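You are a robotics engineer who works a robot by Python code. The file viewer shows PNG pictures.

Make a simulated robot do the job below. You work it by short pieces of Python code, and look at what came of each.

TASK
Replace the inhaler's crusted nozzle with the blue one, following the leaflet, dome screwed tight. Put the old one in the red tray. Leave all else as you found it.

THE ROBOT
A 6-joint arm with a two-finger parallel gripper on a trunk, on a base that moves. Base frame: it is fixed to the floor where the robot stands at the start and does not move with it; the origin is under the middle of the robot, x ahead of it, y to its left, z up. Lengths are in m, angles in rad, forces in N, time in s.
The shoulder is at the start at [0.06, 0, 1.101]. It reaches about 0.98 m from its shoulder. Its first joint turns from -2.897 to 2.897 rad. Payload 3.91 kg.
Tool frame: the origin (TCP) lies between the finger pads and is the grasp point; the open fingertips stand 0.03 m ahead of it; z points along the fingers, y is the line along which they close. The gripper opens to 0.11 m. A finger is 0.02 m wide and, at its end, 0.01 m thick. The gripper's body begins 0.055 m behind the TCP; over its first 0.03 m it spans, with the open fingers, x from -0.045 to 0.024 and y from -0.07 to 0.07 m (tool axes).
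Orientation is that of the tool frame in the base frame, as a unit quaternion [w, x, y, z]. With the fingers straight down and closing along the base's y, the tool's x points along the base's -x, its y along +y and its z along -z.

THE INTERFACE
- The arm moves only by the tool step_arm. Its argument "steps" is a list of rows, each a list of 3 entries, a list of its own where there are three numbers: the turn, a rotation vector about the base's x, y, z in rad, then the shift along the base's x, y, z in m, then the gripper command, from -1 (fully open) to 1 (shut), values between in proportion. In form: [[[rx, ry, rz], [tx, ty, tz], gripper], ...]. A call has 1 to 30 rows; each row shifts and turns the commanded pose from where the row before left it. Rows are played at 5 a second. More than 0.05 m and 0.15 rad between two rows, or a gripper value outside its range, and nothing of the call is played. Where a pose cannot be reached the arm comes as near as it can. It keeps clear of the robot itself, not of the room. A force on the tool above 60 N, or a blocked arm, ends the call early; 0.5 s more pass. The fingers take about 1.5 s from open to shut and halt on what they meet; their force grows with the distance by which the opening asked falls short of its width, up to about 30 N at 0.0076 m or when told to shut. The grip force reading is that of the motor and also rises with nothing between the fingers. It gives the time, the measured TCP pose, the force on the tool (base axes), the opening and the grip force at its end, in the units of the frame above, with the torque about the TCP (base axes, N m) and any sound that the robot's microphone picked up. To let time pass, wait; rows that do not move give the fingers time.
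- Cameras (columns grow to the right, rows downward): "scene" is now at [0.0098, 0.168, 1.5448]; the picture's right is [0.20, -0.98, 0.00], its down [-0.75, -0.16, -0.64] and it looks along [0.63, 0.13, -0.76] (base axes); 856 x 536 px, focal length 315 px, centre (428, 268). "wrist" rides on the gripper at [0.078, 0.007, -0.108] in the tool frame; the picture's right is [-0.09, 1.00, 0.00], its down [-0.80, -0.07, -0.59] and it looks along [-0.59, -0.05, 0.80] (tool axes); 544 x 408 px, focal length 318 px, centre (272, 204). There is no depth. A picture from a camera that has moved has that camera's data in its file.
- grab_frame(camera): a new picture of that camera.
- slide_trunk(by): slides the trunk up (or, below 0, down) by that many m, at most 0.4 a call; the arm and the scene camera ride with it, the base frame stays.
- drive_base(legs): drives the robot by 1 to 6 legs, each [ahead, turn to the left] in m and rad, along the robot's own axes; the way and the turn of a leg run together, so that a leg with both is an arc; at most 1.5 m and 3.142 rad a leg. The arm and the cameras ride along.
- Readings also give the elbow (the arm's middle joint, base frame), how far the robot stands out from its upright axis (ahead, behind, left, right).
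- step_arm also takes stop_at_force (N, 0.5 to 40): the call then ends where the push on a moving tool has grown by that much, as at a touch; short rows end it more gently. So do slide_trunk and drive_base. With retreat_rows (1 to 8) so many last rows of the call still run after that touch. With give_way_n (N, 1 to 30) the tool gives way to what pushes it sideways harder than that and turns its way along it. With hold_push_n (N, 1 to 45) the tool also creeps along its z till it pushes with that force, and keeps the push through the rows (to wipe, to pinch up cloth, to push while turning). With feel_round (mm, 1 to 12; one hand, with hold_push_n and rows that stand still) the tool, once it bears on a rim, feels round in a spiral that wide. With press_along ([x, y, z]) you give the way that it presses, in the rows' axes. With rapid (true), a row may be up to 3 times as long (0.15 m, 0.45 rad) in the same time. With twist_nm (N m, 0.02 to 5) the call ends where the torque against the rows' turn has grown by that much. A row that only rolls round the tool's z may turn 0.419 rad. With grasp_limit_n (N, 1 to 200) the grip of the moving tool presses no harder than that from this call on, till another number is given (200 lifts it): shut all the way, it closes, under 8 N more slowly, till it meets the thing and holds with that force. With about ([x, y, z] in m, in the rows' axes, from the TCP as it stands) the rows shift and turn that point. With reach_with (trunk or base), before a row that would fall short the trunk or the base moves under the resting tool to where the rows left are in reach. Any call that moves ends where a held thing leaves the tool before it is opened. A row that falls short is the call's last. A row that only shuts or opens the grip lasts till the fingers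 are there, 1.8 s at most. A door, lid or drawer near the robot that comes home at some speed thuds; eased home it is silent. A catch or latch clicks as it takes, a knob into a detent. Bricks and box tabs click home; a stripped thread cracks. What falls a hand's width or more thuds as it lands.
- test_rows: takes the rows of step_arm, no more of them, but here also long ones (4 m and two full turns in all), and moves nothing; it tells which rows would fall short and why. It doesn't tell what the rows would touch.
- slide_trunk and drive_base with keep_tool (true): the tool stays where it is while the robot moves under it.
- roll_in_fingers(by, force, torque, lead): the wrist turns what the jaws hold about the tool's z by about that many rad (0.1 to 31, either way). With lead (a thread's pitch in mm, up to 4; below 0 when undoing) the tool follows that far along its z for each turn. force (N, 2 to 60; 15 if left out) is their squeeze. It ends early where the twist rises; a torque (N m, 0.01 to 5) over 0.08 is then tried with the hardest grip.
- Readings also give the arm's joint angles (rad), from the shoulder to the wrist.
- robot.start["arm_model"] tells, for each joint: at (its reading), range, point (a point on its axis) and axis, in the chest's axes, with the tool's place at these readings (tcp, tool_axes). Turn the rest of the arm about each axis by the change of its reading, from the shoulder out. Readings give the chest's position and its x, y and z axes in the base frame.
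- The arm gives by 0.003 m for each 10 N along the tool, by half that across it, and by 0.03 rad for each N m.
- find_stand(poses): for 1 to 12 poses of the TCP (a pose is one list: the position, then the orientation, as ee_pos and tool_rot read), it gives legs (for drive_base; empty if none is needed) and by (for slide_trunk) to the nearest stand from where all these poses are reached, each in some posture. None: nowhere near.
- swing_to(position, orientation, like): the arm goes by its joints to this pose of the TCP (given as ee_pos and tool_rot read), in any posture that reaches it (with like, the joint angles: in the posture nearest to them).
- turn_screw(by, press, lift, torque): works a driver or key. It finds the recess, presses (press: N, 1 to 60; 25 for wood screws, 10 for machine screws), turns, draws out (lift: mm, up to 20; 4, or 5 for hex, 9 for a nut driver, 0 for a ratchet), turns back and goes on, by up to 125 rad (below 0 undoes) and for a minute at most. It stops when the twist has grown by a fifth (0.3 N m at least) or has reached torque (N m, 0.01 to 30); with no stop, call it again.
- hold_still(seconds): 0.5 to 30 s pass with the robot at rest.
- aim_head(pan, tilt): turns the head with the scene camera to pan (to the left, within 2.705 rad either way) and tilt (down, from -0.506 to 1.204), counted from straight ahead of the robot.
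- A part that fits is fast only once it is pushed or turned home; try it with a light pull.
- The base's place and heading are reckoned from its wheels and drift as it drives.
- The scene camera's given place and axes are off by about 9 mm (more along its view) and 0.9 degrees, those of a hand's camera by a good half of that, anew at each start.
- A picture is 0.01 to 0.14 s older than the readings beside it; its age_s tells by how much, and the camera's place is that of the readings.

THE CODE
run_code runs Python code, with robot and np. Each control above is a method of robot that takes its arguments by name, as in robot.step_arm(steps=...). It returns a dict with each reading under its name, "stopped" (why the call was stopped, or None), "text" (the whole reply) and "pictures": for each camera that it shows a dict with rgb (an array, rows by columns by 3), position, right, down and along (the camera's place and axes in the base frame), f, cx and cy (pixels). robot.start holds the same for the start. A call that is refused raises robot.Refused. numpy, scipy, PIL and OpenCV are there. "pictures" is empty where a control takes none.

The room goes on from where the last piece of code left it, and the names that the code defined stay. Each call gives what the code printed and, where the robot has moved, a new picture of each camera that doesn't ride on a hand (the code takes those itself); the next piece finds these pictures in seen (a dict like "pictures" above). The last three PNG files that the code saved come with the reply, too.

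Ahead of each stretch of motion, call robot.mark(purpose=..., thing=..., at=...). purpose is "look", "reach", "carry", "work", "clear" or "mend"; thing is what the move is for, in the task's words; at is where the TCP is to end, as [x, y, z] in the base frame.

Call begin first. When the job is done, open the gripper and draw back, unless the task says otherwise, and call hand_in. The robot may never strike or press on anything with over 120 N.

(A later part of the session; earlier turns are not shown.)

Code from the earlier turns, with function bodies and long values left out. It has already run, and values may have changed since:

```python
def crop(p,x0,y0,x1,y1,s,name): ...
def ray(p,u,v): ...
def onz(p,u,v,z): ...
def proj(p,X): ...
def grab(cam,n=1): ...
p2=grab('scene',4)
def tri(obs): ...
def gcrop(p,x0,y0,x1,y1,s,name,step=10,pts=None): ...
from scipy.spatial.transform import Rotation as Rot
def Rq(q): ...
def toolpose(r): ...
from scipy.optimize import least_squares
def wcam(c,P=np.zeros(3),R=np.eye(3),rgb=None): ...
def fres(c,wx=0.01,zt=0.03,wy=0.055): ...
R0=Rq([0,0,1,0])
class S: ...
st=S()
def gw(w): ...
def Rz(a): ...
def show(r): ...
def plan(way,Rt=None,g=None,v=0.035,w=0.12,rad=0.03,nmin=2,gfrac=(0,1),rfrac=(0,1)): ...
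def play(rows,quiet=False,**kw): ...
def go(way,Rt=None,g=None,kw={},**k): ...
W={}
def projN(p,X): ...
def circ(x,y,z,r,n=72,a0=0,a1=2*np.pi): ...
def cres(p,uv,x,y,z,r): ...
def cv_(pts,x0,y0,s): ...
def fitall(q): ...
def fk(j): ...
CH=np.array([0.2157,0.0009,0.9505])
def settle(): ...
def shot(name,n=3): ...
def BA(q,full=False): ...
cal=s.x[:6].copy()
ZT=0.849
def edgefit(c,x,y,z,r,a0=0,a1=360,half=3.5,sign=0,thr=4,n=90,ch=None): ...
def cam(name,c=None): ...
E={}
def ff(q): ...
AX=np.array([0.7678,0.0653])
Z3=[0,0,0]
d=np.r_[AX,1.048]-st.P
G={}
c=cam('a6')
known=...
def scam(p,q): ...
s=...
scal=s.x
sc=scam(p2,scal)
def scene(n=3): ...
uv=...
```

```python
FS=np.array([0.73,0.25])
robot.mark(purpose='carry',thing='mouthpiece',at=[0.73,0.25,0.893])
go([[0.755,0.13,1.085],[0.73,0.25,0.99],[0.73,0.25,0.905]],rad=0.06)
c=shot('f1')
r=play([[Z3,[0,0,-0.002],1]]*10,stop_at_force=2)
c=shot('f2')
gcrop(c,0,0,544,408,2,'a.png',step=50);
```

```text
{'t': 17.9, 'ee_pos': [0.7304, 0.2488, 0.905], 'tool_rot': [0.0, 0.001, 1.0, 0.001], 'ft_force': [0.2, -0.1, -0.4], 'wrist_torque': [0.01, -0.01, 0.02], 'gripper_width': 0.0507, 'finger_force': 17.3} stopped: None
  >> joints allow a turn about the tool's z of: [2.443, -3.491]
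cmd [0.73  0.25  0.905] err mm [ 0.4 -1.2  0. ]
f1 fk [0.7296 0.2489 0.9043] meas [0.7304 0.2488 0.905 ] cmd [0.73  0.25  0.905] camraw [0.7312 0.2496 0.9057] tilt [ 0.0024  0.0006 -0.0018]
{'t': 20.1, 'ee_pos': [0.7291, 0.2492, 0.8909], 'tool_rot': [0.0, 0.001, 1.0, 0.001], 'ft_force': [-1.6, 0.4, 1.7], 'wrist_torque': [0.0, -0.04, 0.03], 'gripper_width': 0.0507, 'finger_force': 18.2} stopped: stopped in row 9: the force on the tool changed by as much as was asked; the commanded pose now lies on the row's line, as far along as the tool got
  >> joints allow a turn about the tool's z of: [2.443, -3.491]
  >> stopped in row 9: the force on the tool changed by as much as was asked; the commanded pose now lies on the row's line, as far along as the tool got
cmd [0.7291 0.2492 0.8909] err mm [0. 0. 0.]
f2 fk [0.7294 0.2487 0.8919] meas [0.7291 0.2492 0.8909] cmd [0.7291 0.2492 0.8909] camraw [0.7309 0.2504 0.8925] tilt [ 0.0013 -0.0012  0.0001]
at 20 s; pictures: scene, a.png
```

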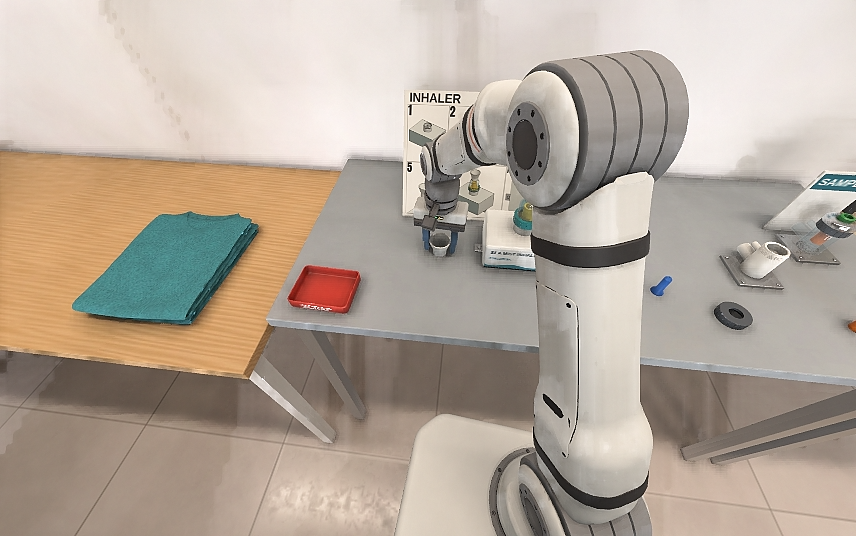

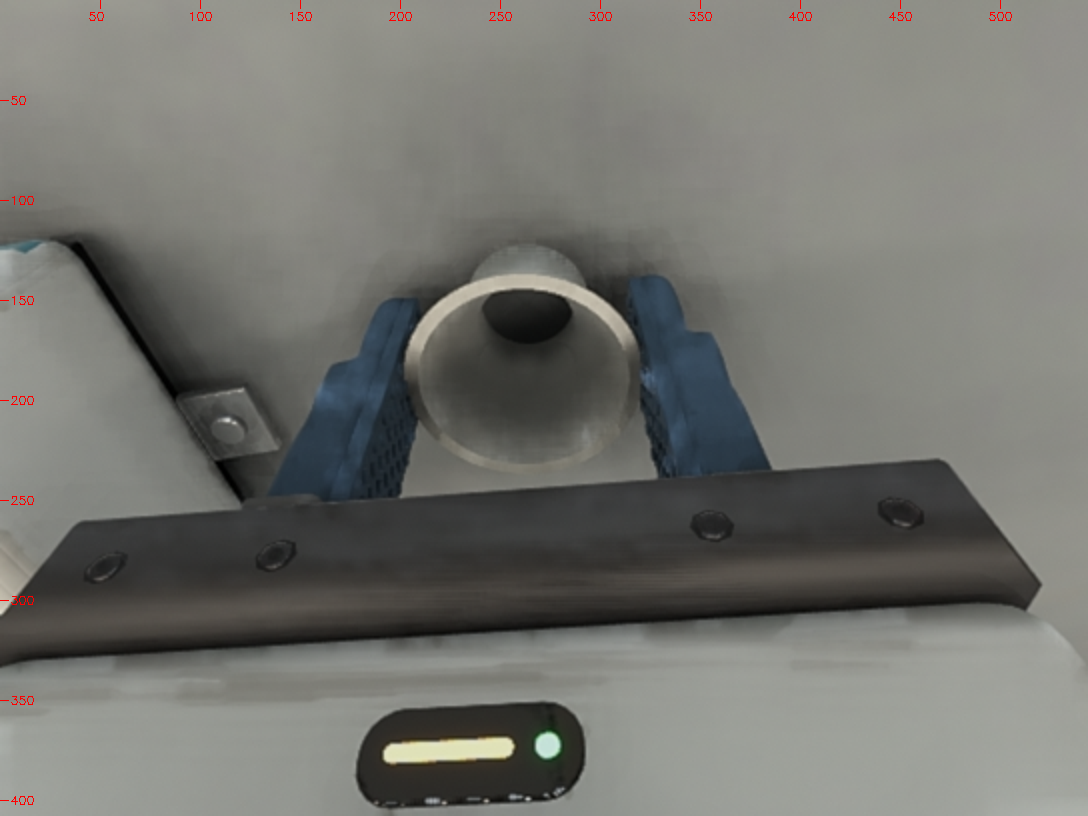

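```python
st.P=np.array([0.73,0.25,0.8917]); st.R=R0.copy(); G['funnel_table']=st.P.copy(); W['f2']['Pc']=st.P.copy()
def zfor(c,u,v,r,ax=None):
    ax=AX if ax is None else ax
    return least_squares(lambda q:cres(c,[(u,v)],*ax,q[0],r),[0.96]).x[0]
print('ring bottom',zfor(cam('a4'),266,69.3,0.0275),'top',zfor(cam('a4'),266,77.2,0.0275),zfor(cam('a1'),300+340/7,90+97/7,0.0275),zfor(cam('a1'),300+370/7,90+147/7,0.0275))
uv=cv_([(310,72),(200,112),(120,200),(103,260)],300,90,7)
print('cup base',least_squares(lambda q:cres(cam('a1'),uv,*AX,*q),[.93,.025]).x)
print('box top', tri([(cam('a1'),269,183),(cam('a2'),191,153),(cam('a6'),160+115/4,20+520/4)])[0])
uv=cv_([(470,637),(376,545),(577,540)],160,40,4.5)
print('spout top',least_squares(lambda q:cres(cam('a4'),uv,*AX,*q),[1.01,.012]).x)
uv=cv_([(420,303),(347,378),(496,378)],160,20,4)
print('cone top',least_squares(lambda q:cres(cam('a6'),uv,*AX,*q),[.99,.012]).x)
uv=cv_([(420,323),(365,375),(477,375)],160,20,4)
print('cone top in',least_squares(lambda q:cres(cam('a6'),uv,*AX,*q),[.99,.012]).x)
print('nozzle top',least_squares(lambda q:proj(cam('a6'),(*AX,q[0]))-(160+421/4,20+354/4),[.98]).x)
def play(rows,quiet=False,**kw):
    for i in range(0,len(rows),30):
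        ch=rows[i:i+30]
        r=robot.step_arm(steps=[[[float(x) for x in a],[float(x) for x in b],float(c)] for a,b,c in ch],**kw)
        st.r=r; Ps=[st.P];Rs=[st.R]
        for a,b,c in ch: Ps.append(Ps[-1]+np.array(b)); Rs.append(Rot.from_rotvec(a).as_matrix()@Rs[-1])
        st.P=Ps[-1];st.R=Rs[-1];st.g=ch[-1][2]
        if r['stopped'] or any(k in kw for k in('hold_push_n','give_way_n')):
            Pm=(np.array(r['ee_pos'])+fk(r['joint angles'])[0]+CH+[0,0,(-r['trunk travel left (down, up)'][0]-0.376)])/2
            if 'hold_push_n' in kw or 'give_way_n' in kw: st.P=np.r_[st.P[:2],Pm[2]]
            else:
                best=None
                for k in range(len(ch)):
                    d=Ps[k+1]-Ps[k]; t=np.clip((Pm-Ps[k])@d/(d@d+1e-12),0,1); X=Ps[k]+t*d
                    if best is None or np.linalg.norm(X-Pm)<best[0]: best=(np.linalg.norm(X-Pm),X,k,t)
                st.P=best[1]; st.g=ch[best[2]][2]; st.R=Rot.from_rotvec(np.array(ch[best[2]][0])*best[3]).as_matrix()@Rs[best[2]]
            if r['stopped']: break
    if not quiet: show(r); print('cmd',st.P.round(4),'err mm',((np.array(r['ee_pos'])-st.P)*1000).round(1))
    return r
```

```text
ring bottom 0.9496408473283764 top 0.96722448171196 0.9475643137044671 0.9650465184841015
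cup base [0.94164549 0.02949934]
box top [ 0.82828824 -0.01224166  0.92554539]
spout top [1.01833134 0.01123488]
cone top [0.99005074 0.0122835 ]
cone top in [0.99047062 0.00922129]
nozzle top [0.97916844]
at 20 s; pictures: none, as the robot has not moved
```

```python
robot.mark(purpose='clear',thing='mouthpiece',at=[0.73,0.25,0.95])
play([[Z3,Z3,gw(0.075)]],quiet=True)
c=shot('f3')
robot.mark(purpose='reach',thing='dome',at=[0.768,0.065,0.9825])
go([[0.73,0.25,0.99],[0.745,0.18,1.07],[*AX,1.075],[*AX,1.05]],Rt=Rz(-np.pi/2)@R0,rad=0.05,rfrac=(0.17,0.95),w=0.145)
c=shot('d1')
pts=np.vstack([projN(c,circ(*AX,0.967,0.0275)),projN(c,circ(*AX,1.018,0.0112))])
gcrop(c,160,20,380,240,4.5,'a.png',pts=pts);
gcrop(cam('f3'),160,80,380,260,4,'b.png');
```

```text
f3 fk [0.7293 0.2487 0.8908] meas [0.7292 0.2492 0.8906] cmd [0.73   0.25   0.8917] camraw [0.7308 0.2503 0.892 ] tilt [ 0.0024  0.0006 -0.0019]
{'t': 24.7, 'ee_pos': [0.7678, 0.0638, 1.0499], 'tool_rot': [-0.001, 0.707, 0.708, 0.001], 'ft_force': [-0.1, 0.1, -0.1], 'wrist_torque': [0.01, 0.02, -0.01], 'gripper_width': 0.0746, 'finger_force': 0.1} stopped: None
  >> joints allow a turn about the tool's z of: [1.222, -4.712]
cmd [0.7678 0.0653 1.05  ] err mm [ 0.  -1.5 -0.1]
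d1 fk [0.7677 0.0641 1.0503] meas [0.7678 0.0638 1.0499] cmd [0.7678 0.0653 1.05  ] camraw [0.769  0.0646 1.0504] tilt [ 0.0049 -0.001   0.0023]
at 25 s; pictures: scene, a.png, b.png
```

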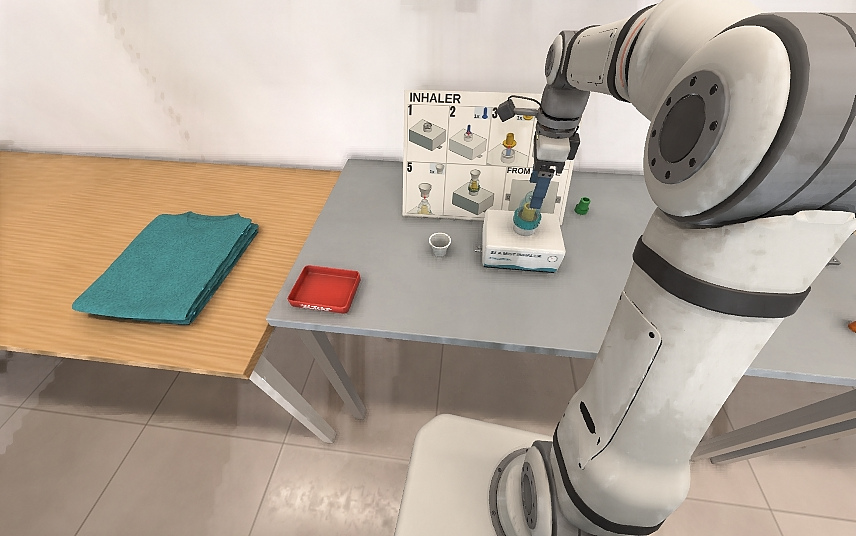

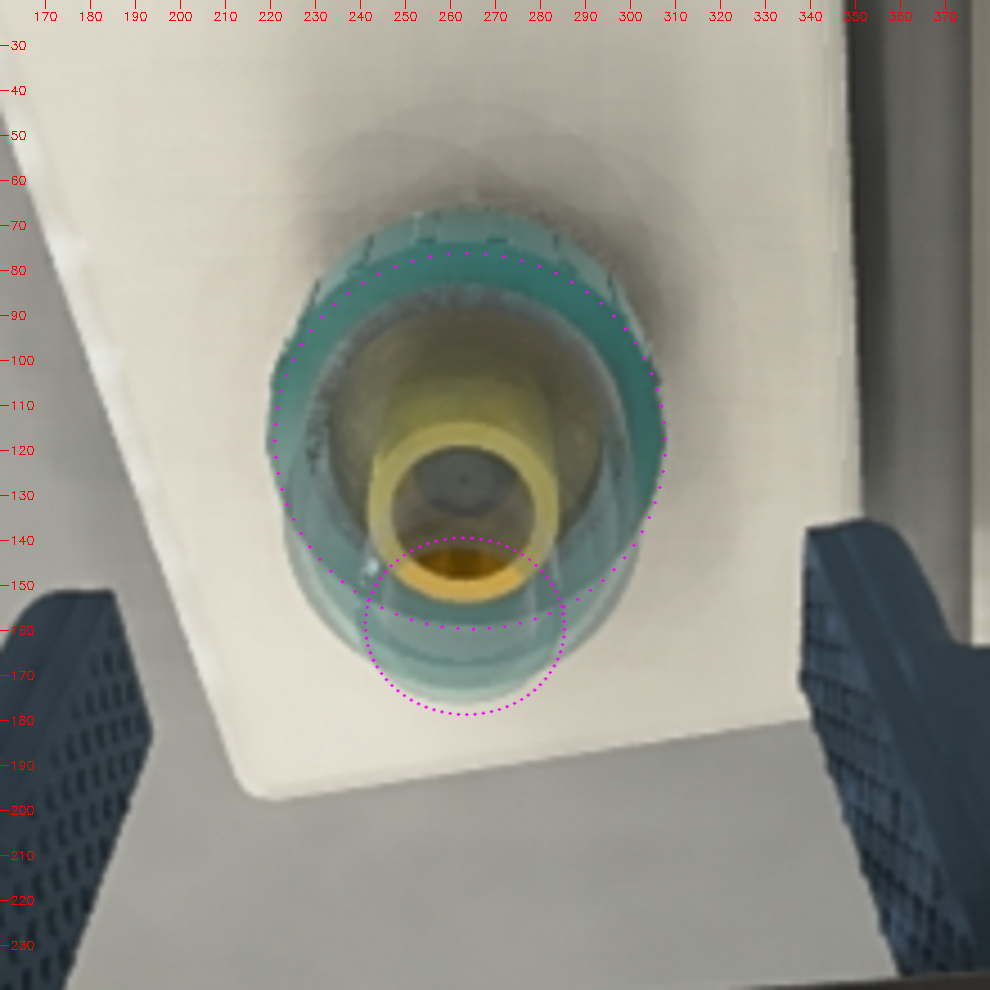

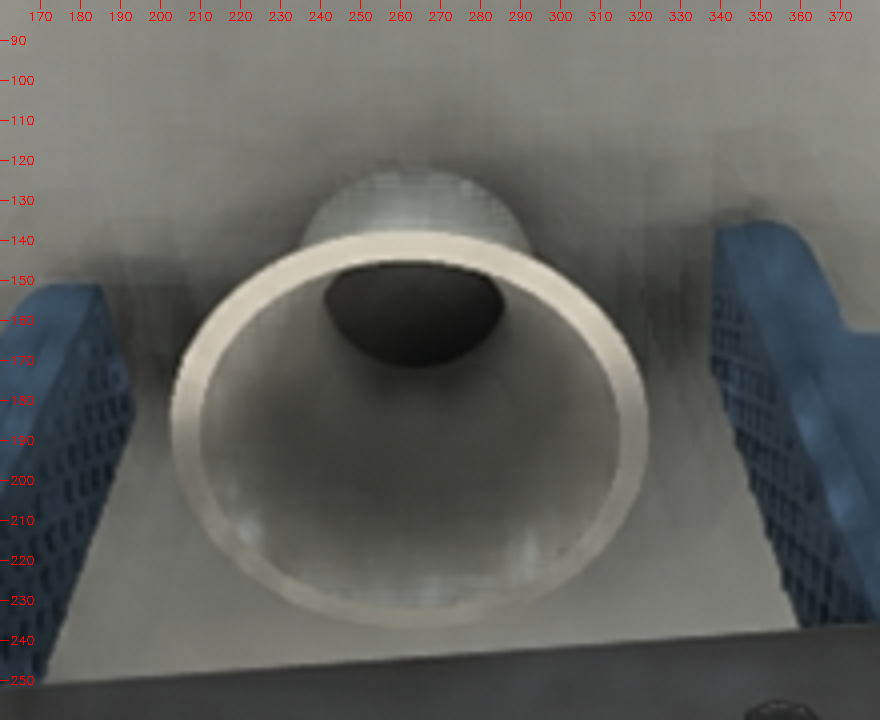

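```python
for n,dv in(('a6',(0,0)),('d1',(0,0.0012)),('a5',(0,0))):
    c=cam(n);ax=AX+dv;a0,a1=(90,270) if n!='d1' else (0,180)
    E[n,'r']=edgefit(c,*ax,0.967,0.0276,a0=a0,a1=a1,ch=(1,0,0),half=2.5)
    if n!='a5': E[n,'y']=edgefit(c,*ax,0.990,0.0123,a0=0,a1=360,ch=(-.5,-.3,.8),half=2.5)
def mixP(n,w): 
    d=W[n]; return wcam(cal,(1-w)*d['Pc']+w*(d['P']+d['Pm'])/2,d['R'],d['rgb'])
for w_ in(0,0.5,1):
    def ff(q):
        x,y,z2,r3,z4,r4=q;e=[]
        for n in('a3','a4','a5','a6','d1'):
            c=mixP(n,w_);e+=cres(c,E[n,'r'],x,y,z2,r3)
            if (n,'y') in E: e+=cres(c,E[n,'y'],x,y,z4,r4)
        return e
    s=least_squares(ff,[.767,.065,.968,.028,.99,.012],loss='soft_l1',f_scale=.5,x_scale=.001);print(w_,s.x.round(4),np.std(s.fun),np.median(abs(s.fun)))
gcrop(cam('d1'),200,50,330,190,7,'a.png',pts=E['d1','r']+E['d1','y']);
```

```text
0 [0.7677 0.0657 0.9674 0.0279 0.9885 0.0123] 0.7215454256026871 0.49734885074203483
0.5 [0.7676 0.0651 0.9668 0.028  0.9887 0.0123] 0.6288144764479116 0.4310178975831481
1 [0.7674 0.0646 0.9661 0.028  0.9889 0.0123] 0.6878096428613805 0.40670515088208575
at 25 s; pictures: a.png
```

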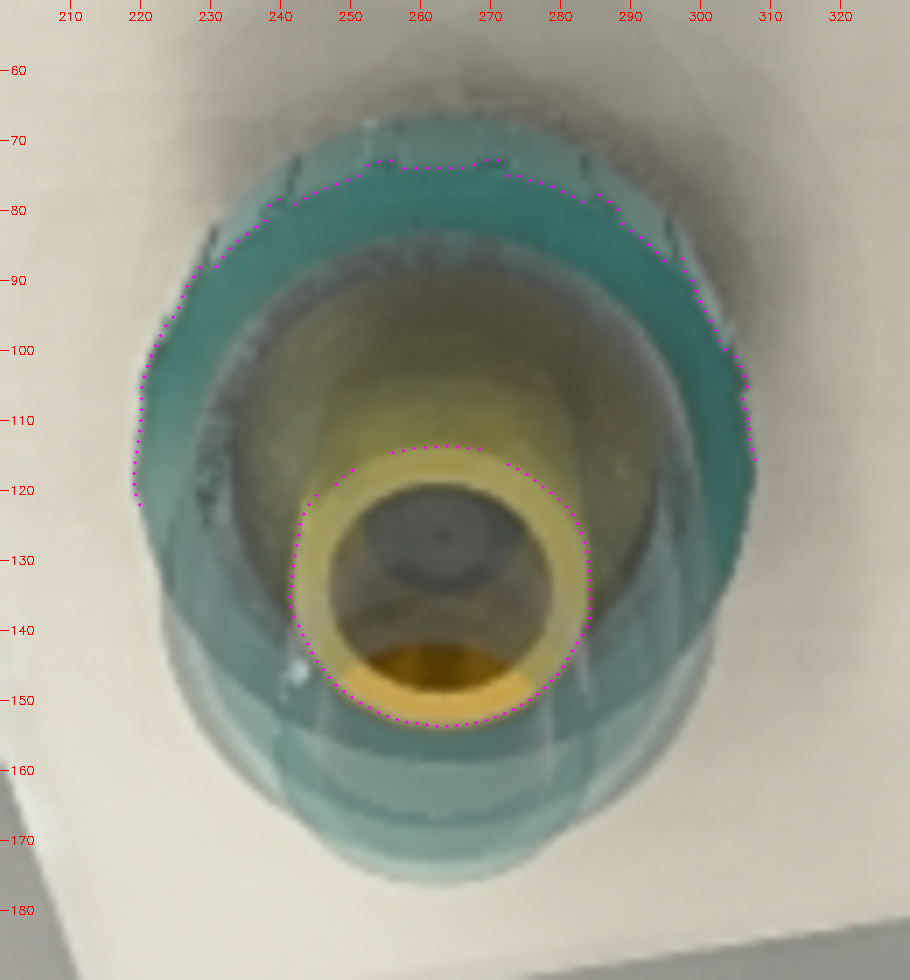

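```python
AX=np.array([0.7677,0.0656])
go([[*AX,0.9815]],v=0.018)
c=shot('d2')
pts=np.vstack([projN(c,circ(*AX,0.967,0.028)),projN(c,circ(*AX,0.949,0.028,a0=0,a1=np.pi,n=36))])
gcrop(c,150,80,390,260,4.5,'a.png',pts=pts);
```

```text
{'t': 26.4, 'ee_pos': [0.7672, 0.0645, 0.9813], 'tool_rot': [-0.001, 0.706, 0.708, 0.002], 'ft_force': [-0.5, -0.5, 0.0], 'wrist_torque': [-0.04, 0.01, -0.01], 'gripper_width': 0.0746, 'finger_force': 0.0} stopped: None
  >> joints allow a turn about the tool's z of: [1.222, -4.712]
cmd [0.7677 0.0656 0.9815] err mm [-0.5 -1.1 -0.2]
d2 fk [0.7674 0.0645 0.9811] meas [0.7672 0.0645 0.9813] cmd [0.7677 0.0656 0.9815] camraw [0.7682 0.065  0.9814] tilt [ 0.0046 -0.0011  0.0025]
at 26 s; pictures: scene, a.png
```

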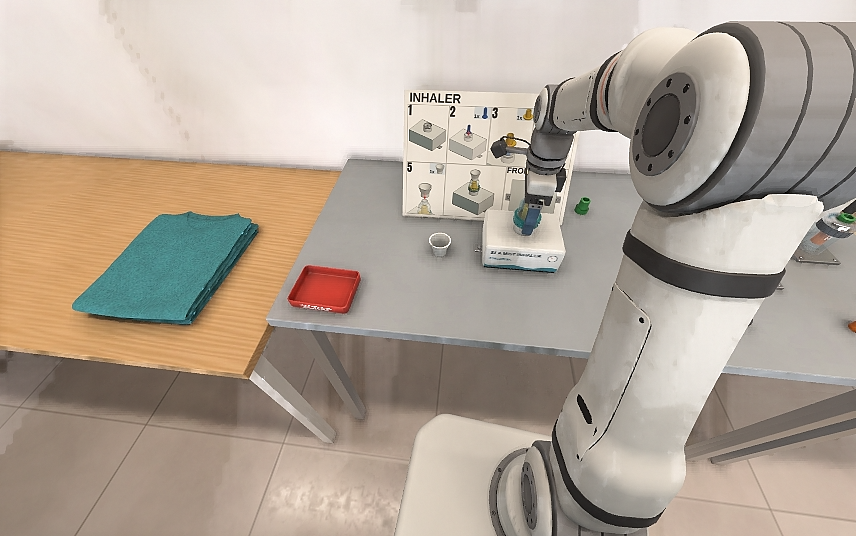

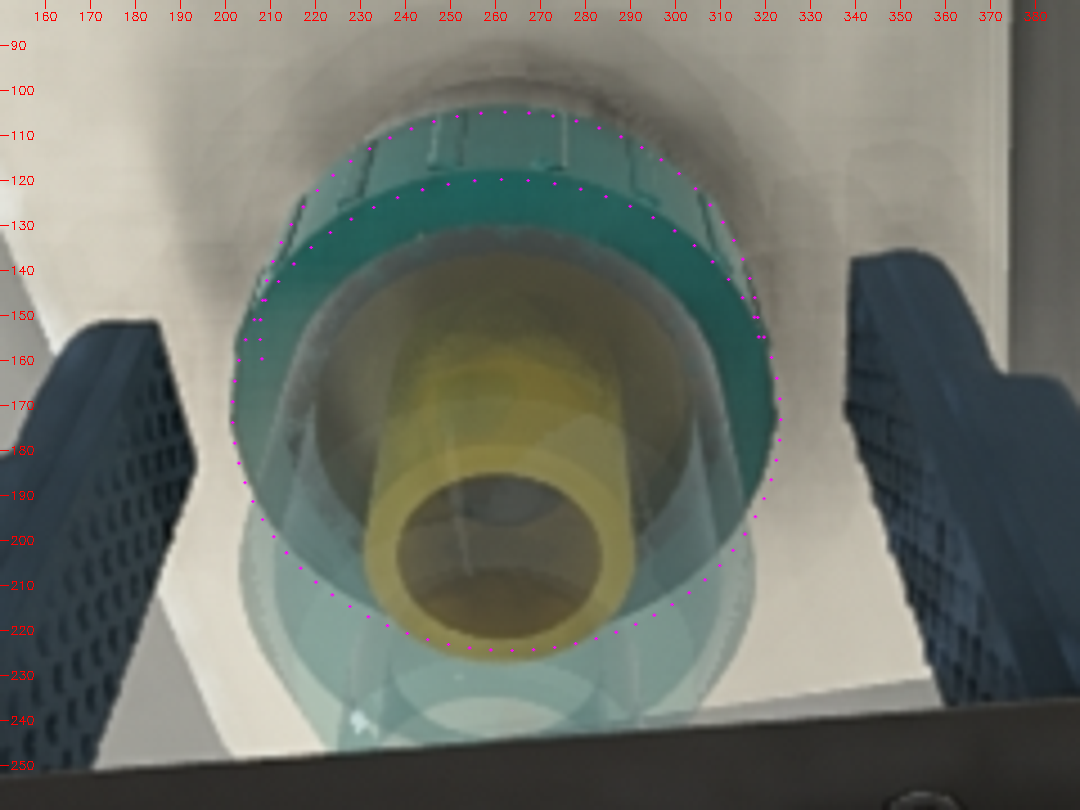

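```python
robot.mark(purpose='work',thing='dome',at=[0.768,0.066,0.985])
r=play([[Z3,Z3,1]],grasp_limit_n=200)
c=shot('d3'); G['dome_tight']=st.P.copy()
n=12;a=np.pi/2/n
r=play([[[0,0,a],[0,0,0.003*a/2/np.pi],1]]*n,twist_nm=2.0)
c=shot('d4')
gcrop(cam('d3'),150,80,390,260,4,'a.png');gcrop(c,150,80,390,260,4,'b.png');
```

```text
{'t': 27.8, 'ee_pos': [0.767, 0.0645, 0.9811], 'tool_rot': [-0.001, 0.706, 0.708, 0.001], 'ft_force': [-1.7, -0.3, -0.3], 'wrist_torque': [-0.01, -0.32, -0.01], 'gripper_width': 0.0561, 'finger_force': 30.1} stopped: None
  >> mean force: [-0.7, 0.11, 0.14]
  >> joints allow a turn about the tool's z of: [1.222, -4.712]
cmd [0.7677 0.0656 0.9815] err mm [-0.7 -1.1 -0.4]
d3 fk [0.7675 0.064  0.9811] meas [0.767  0.0645 0.9811] cmd [0.7677 0.0656 0.9815] camraw [0.768  0.065  0.9812] tilt [ 0.0046 -0.0011  0.0015]
{'t': 30.9, 'ee_pos': [0.7674, 0.0649, 0.9816], 'tool_rot': [-0.003, -0.002, 1.0, 0.0], 'ft_force': [-1.6, 0.5, -1.5], 'wrist_torque': [0.22, 0.09, 0.01], 'gripper_width': 0.0561, 'finger_force': 30.0} stopped: None
  >> joints allow a turn about the tool's z of: [2.793, -3.142]
cmd [0.7677 0.0656 0.9822] err mm [-0.3 -0.7 -0.6]
d4 fk [0.7673 0.0647 0.9814] meas [0.7674 0.0649 0.9816] cmd [0.7677 0.0656 0.9822] camraw [0.7683 0.066  0.9819] tilt [-0.0007  0.0053  0.003 ]
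at 31 s; pictures: scene, a.png, b.png
```

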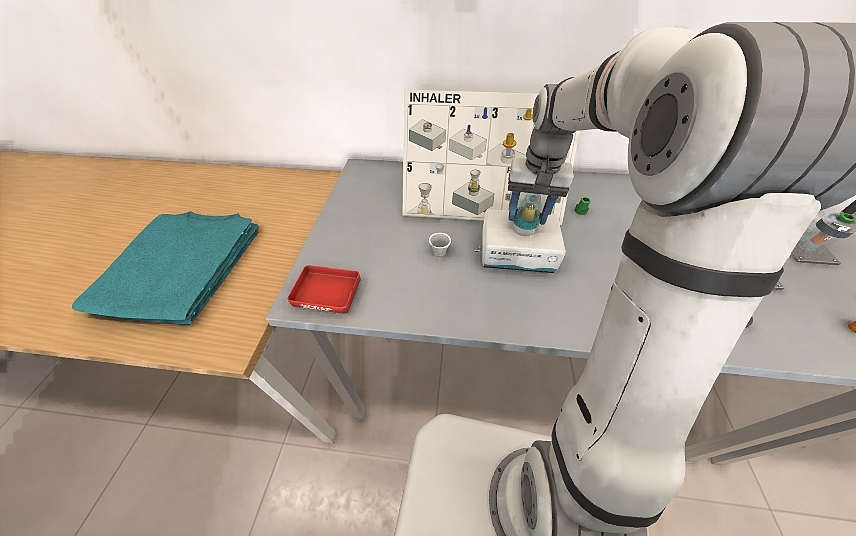

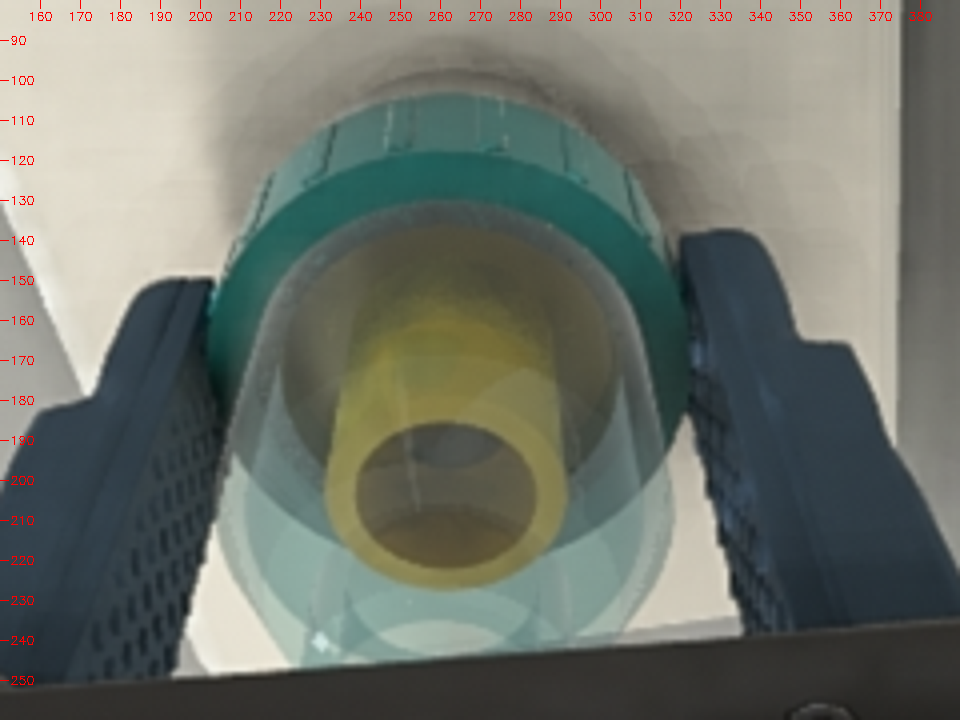

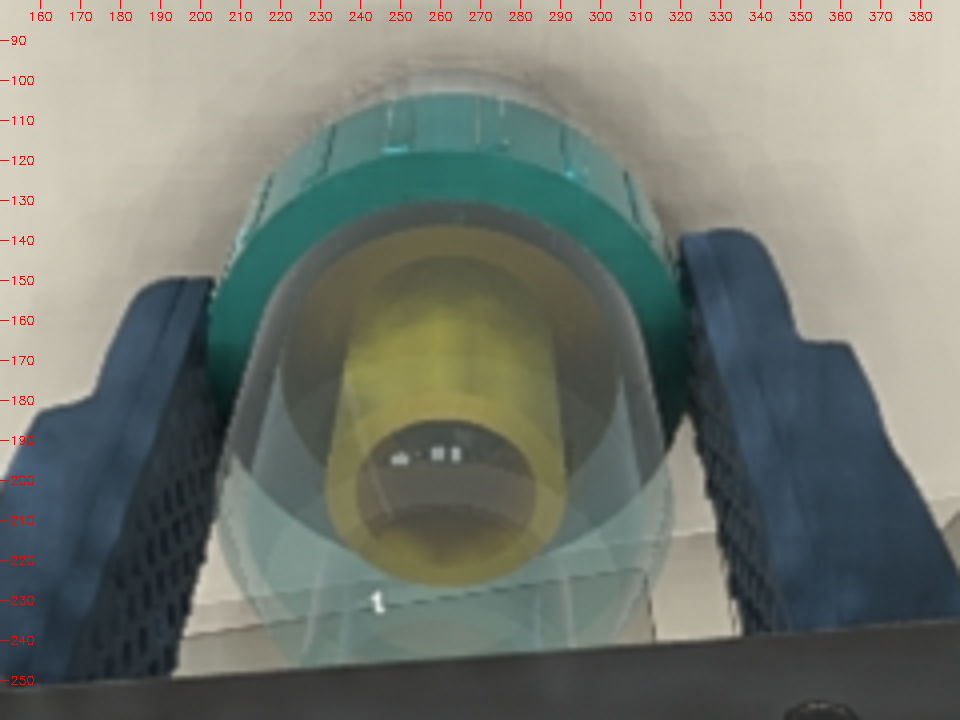

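```python
n=20;a=2.95/n
r=play([[[0,0,a],[0,0,0.003*a/2/np.pi],1]]*n+[[Z3,Z3,1]]*3,twist_nm=1.0)
c=shot('d5')
gcrop(c,150,80,390,260,4,'b.png');
gcrop(grab('scene',3),490,150,580,250,9,'a.png');
```

```text
{'t': 35.6, 'ee_pos': [0.7662, 0.0648, 0.9826], 'tool_rot': [0.001, 0.995, -0.096, 0.0], 'ft_force': [-2.1, -0.3, -3.6], 'wrist_torque': [0.12, 0.0, 0.02], 'gripper_width': 0.0561, 'finger_force': 29.7} stopped: None
  >> mean force: [-2.42, -0.26, -4.94]
  >> joints allow a turn about the tool's z of: [5.76, -0.175]
cmd [0.7677 0.0656 0.9837] err mm [-1.5 -0.8 -1.1]
d5 fk [0.7665 0.0641 0.9821] meas [0.7662 0.0648 0.9826] cmd [0.7677 0.0656 0.9837] camraw [0.7668 0.0642 0.9817] tilt [-0.0018  0.0001 -0.0001]
at 36 s; pictures: scene, b.png, a.png
```

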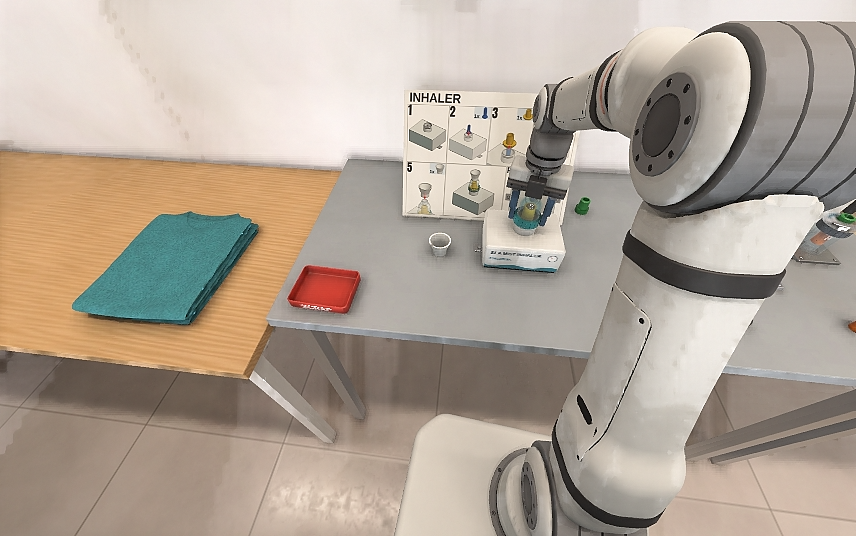

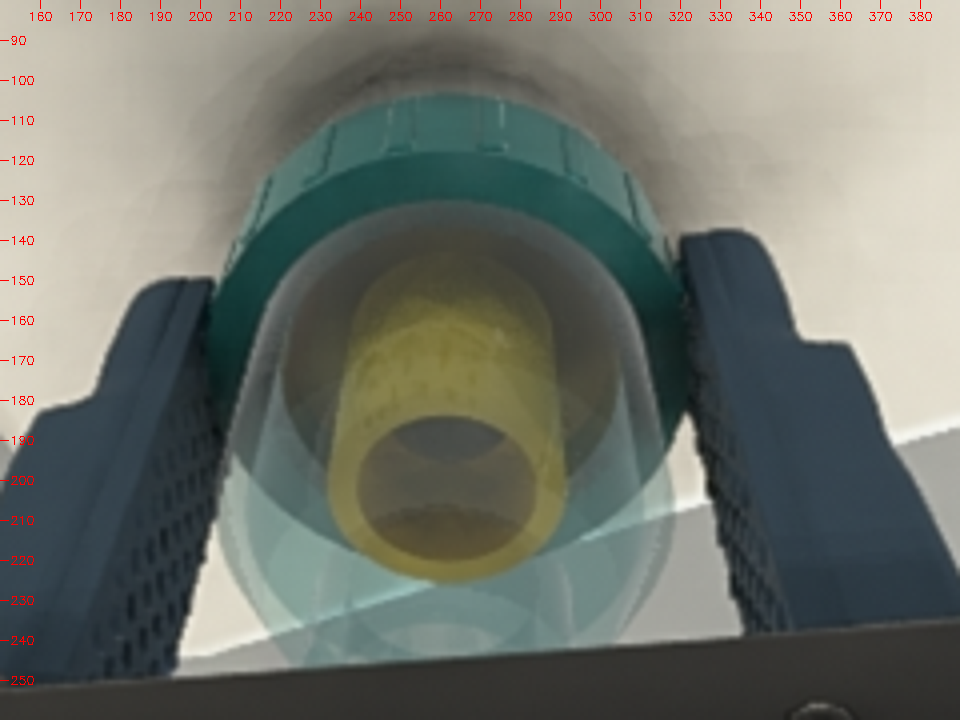

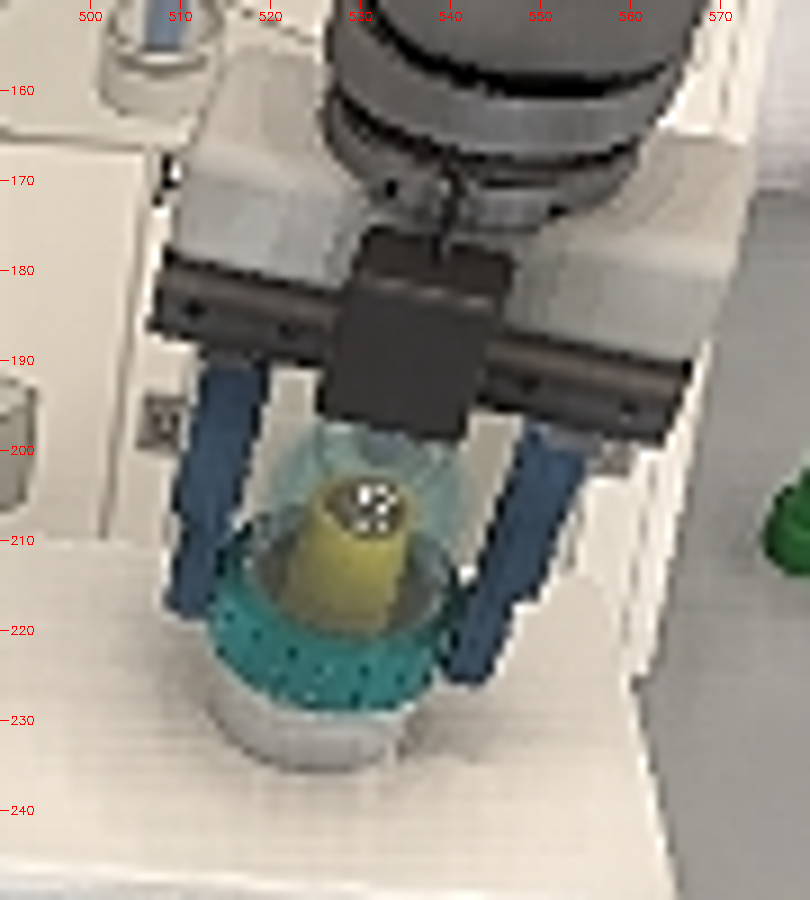

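```python
r=robot.roll_in_fingers(by=-20,force=20,lead=-1.5); st.r=r
print(r['text'])
st.P=np.array(r['ee_pos']);st.R=Rq(r['tool_rot'])
c=shot('d6')
gcrop(c,150,60,390,260,4,'b.png');
gcrop(grab('scene',3),490,150,580,250,9,'a.png');
```

```text
t: 99.9
ee_pos: [0.7673, 0.0646, 0.9908]
tool_rot: [-0.001, 0.984, -0.18, 0.006]
ft_force: [-0.1, 0.3, -0.7]
wrist_torque: [0.01, 0.02, -0.01]
gripper_width: 0.056
finger_force: 17.4
joint angles: [-0.129, 0.276, 0.0, 1.749, 0.0, 1.107, -2.649]
elbow: [0.4206, 0.0176, 1.3236]
trunk travel left (down, up): [-0.376, 0.234]
robot x, y, heading: [0.2146, 0.0002, -0.0]
stands out: [0.648, 0.26, 0.263, 0.263]
chest position: [0.2156, 0.0012, 0.951]
chest axes: [[1.0, 0.0006, -0.0001], [-0.0006, 1.0, 0.0], [0.0001, 0.0, 1.0]]
head pan, tilt: [0.206, 0.871]
fingers rolled: -15.533
strokes: 6
stopped: it has come off its thread and is still held
d6 fk [0.7679 0.0646 0.9919] meas [0.7673 0.0646 0.9908] cmd [0.7673 0.0646 0.9908] camraw [0.7668 0.0652 0.992 ] tilt [ 0.0015  0.0026 -0.0017]
at 100 s; pictures: scene, b.png, a.png
```

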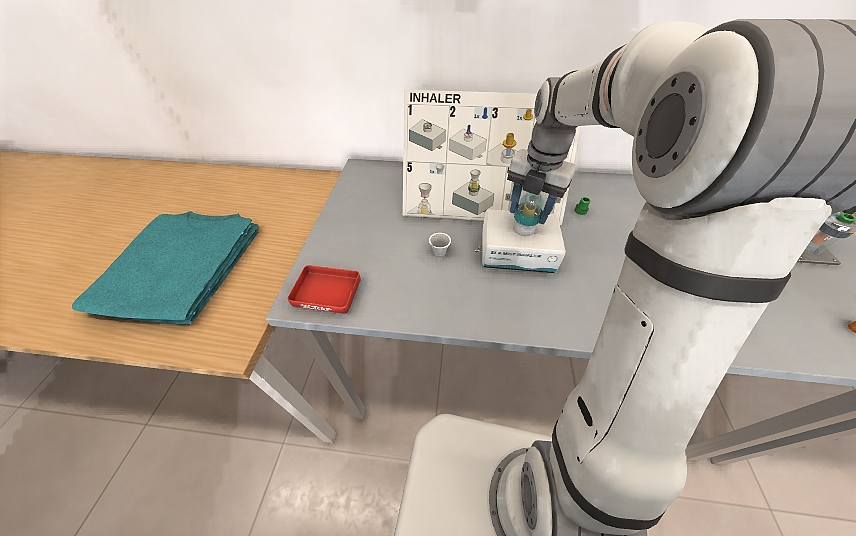

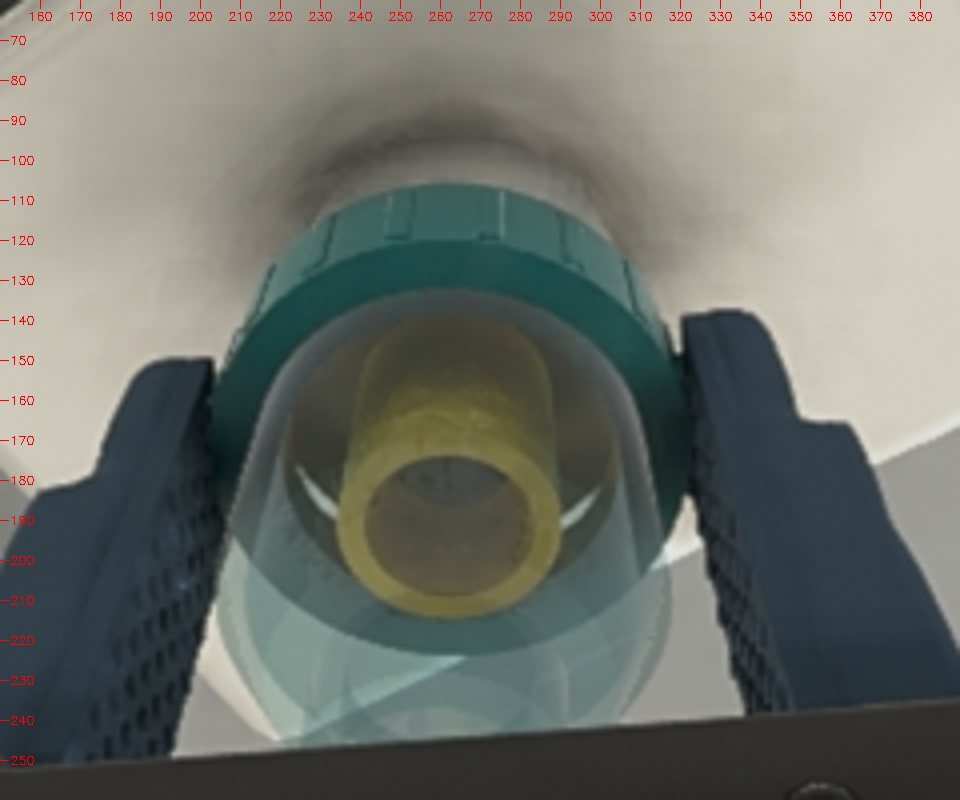

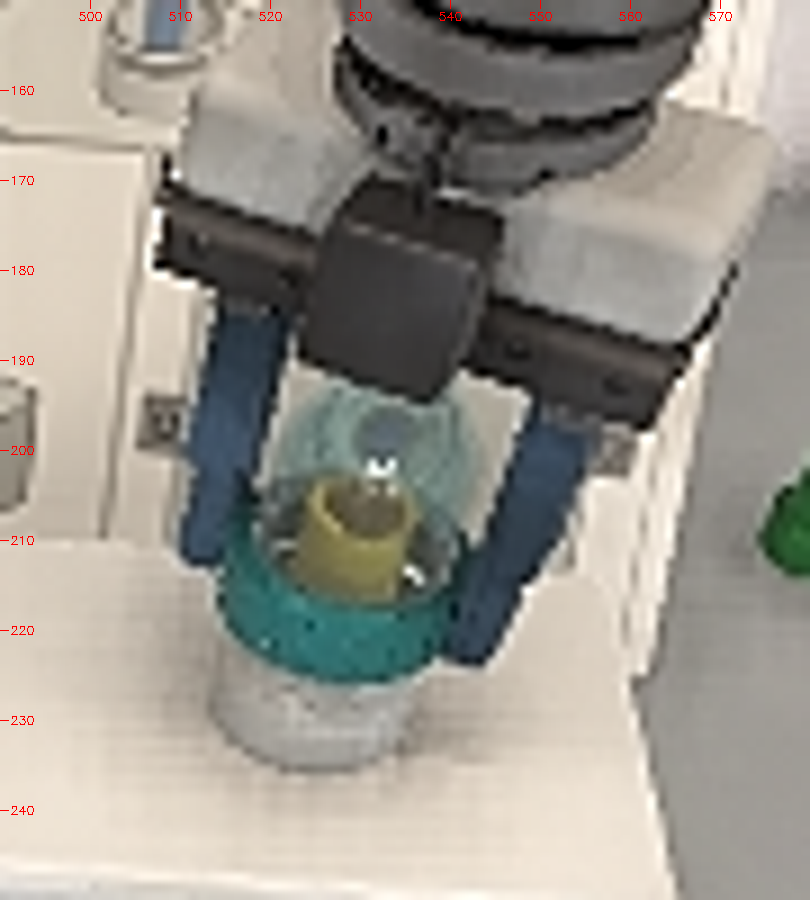

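```python
st.P=np.array([AX[0],AX[1],0.9916]); st.R=Rz(2.78)@R0; st.g=1
W['d6']['Pc']=st.P.copy()
tc=wcam(cal)
def tfit(uv,r,z0=0.02): return least_squares(lambda q:cres(tc,uv,0,0,q[0],r),[z0]).x[0]
print('ring bottom/top in tool z now',tfit([(263,106)],.028),tfit([(263,120)],.028),' at first',tfit([(263,103)],.028),tfit([(263,118)],.028))
robot.mark(purpose='carry',thing='dome',at=[0.625,0.17,0.88])
r=play([[Z3,[0,0,0.005],1]]*9,stop_at_force=6,grasp_limit_n=25)
c=shot('d7')
gcrop(c,150,20,390,260,4,'b.png');
gcrop(grab('scene',3),490,150,580,250,9,'a.png');
```

```text
ring bottom/top in tool z now 0.030632405752268974 0.01424182587260886  at first 0.034586439549379094 0.016396267782159503
{'t': 102.5, 'ee_pos': [0.7685, 0.0645, 1.0369], 'tool_rot': [-0.001, 0.984, -0.18, 0.006], 'ft_force': [0.3, 0.6, -0.1], 'wrist_torque': [0.0, 0.01, 0.0], 'gripper_width': 0.056, 'finger_force': 23.3} stopped: None
  >> joints allow a turn about the tool's z of: [5.585, -0.349]
cmd [0.7677 0.0656 1.0366] err mm [ 0.8 -1.1  0.3]
d7 fk [0.7676 0.0636 1.0364] meas [0.7685 0.0645 1.0369] cmd [0.7677 0.0656 1.0366] camraw [0.7671 0.0664 1.0362] tilt [ 0.0011 -0.0086 -0.004 ]
at 103 s; pictures: scene, b.png, a.png
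```

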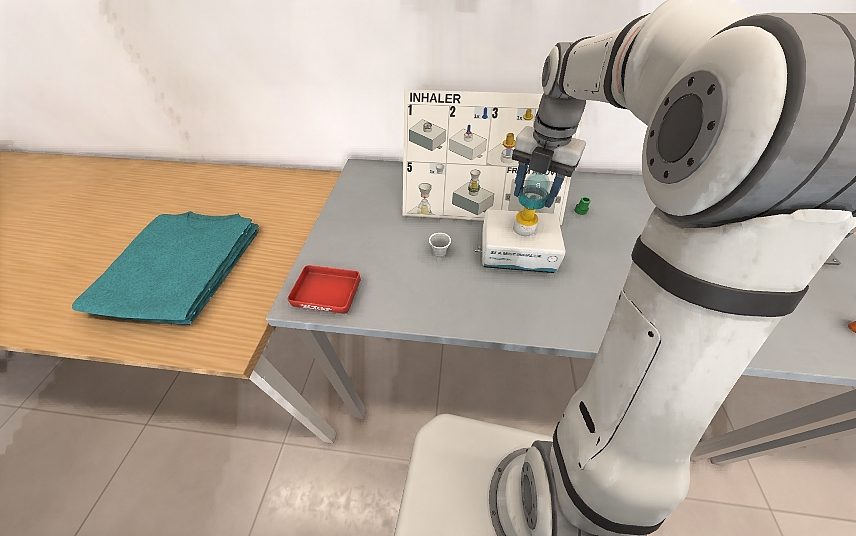

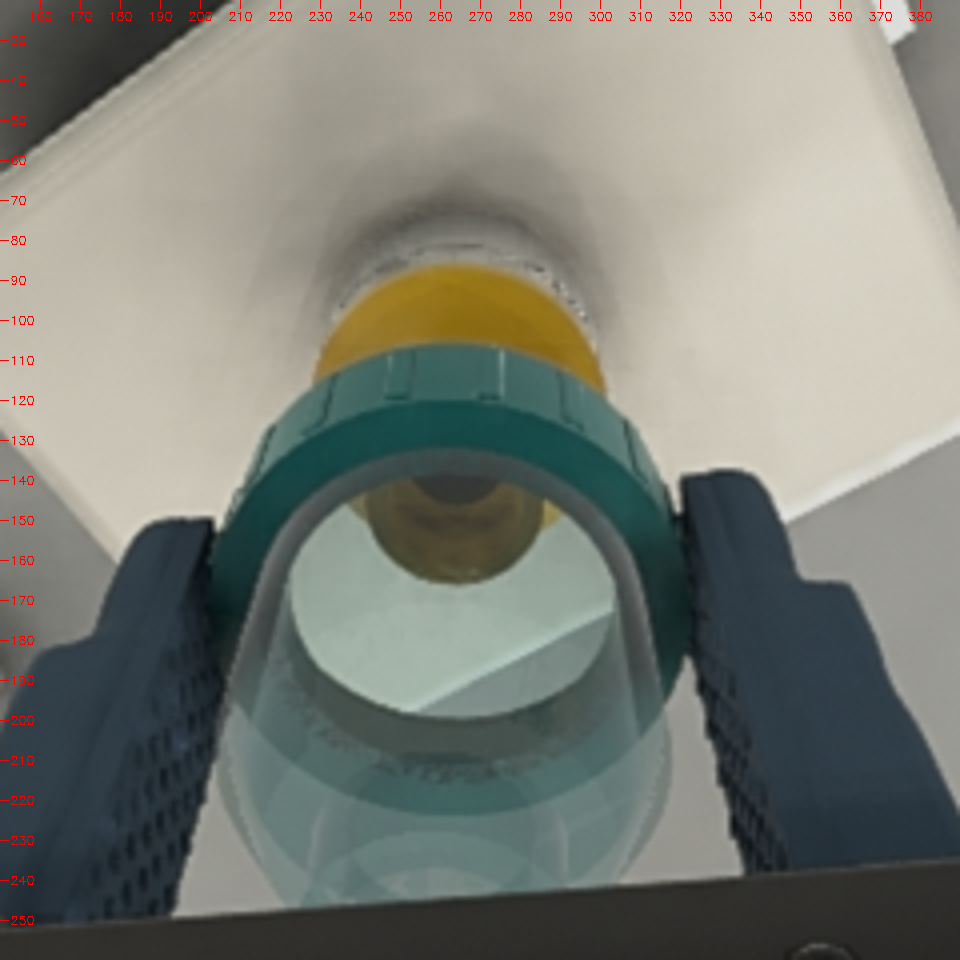

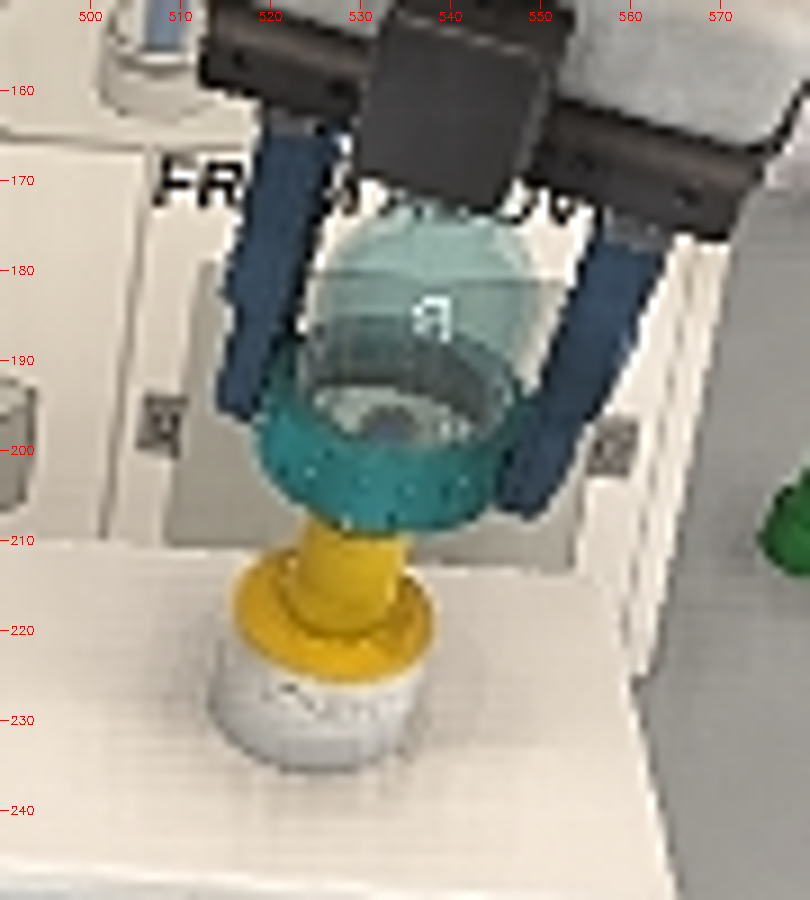

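```python
DS=np.array([0.625,0.17])
go([[0.72,0.10,1.045],[*DS,0.99],[*DS,0.892]],Rt=[0,0,-2.78],rad=0.06,w=0.148)
c=shot('d8'); print(st.r['joint angles'])
gcrop(c,0,0,544,408,2,'a.png',step=50);
```

```text
{'t': 107.4, 'ee_pos': [0.625, 0.1693, 0.8932], 'tool_rot': [-0.005, 0.001, 1.0, -0.002], 'ft_force': [0.6, -0.1, -0.5], 'wrist_torque': [0.0, 0.0, 0.0], 'gripper_width': 0.056, 'finger_force': 23.7} stopped: None
  >> joints allow a turn about the tool's z of: [2.443, -3.316]
cmd [0.625 0.17  0.892] err mm [ 0.  -0.7  1.2]
d8 fk [0.6247 0.1698 0.8916] meas [0.625  0.1693 0.8932] cmd [0.625 0.17  0.892] camraw [0.626  0.1693 0.8917] tilt [-0.0033  0.0099 -0.0034]
[-0.45, 0.175, 0.0, 2.204, 0.002, 0.773, 0.452]
at 107 s; pictures: scene, a.png
```

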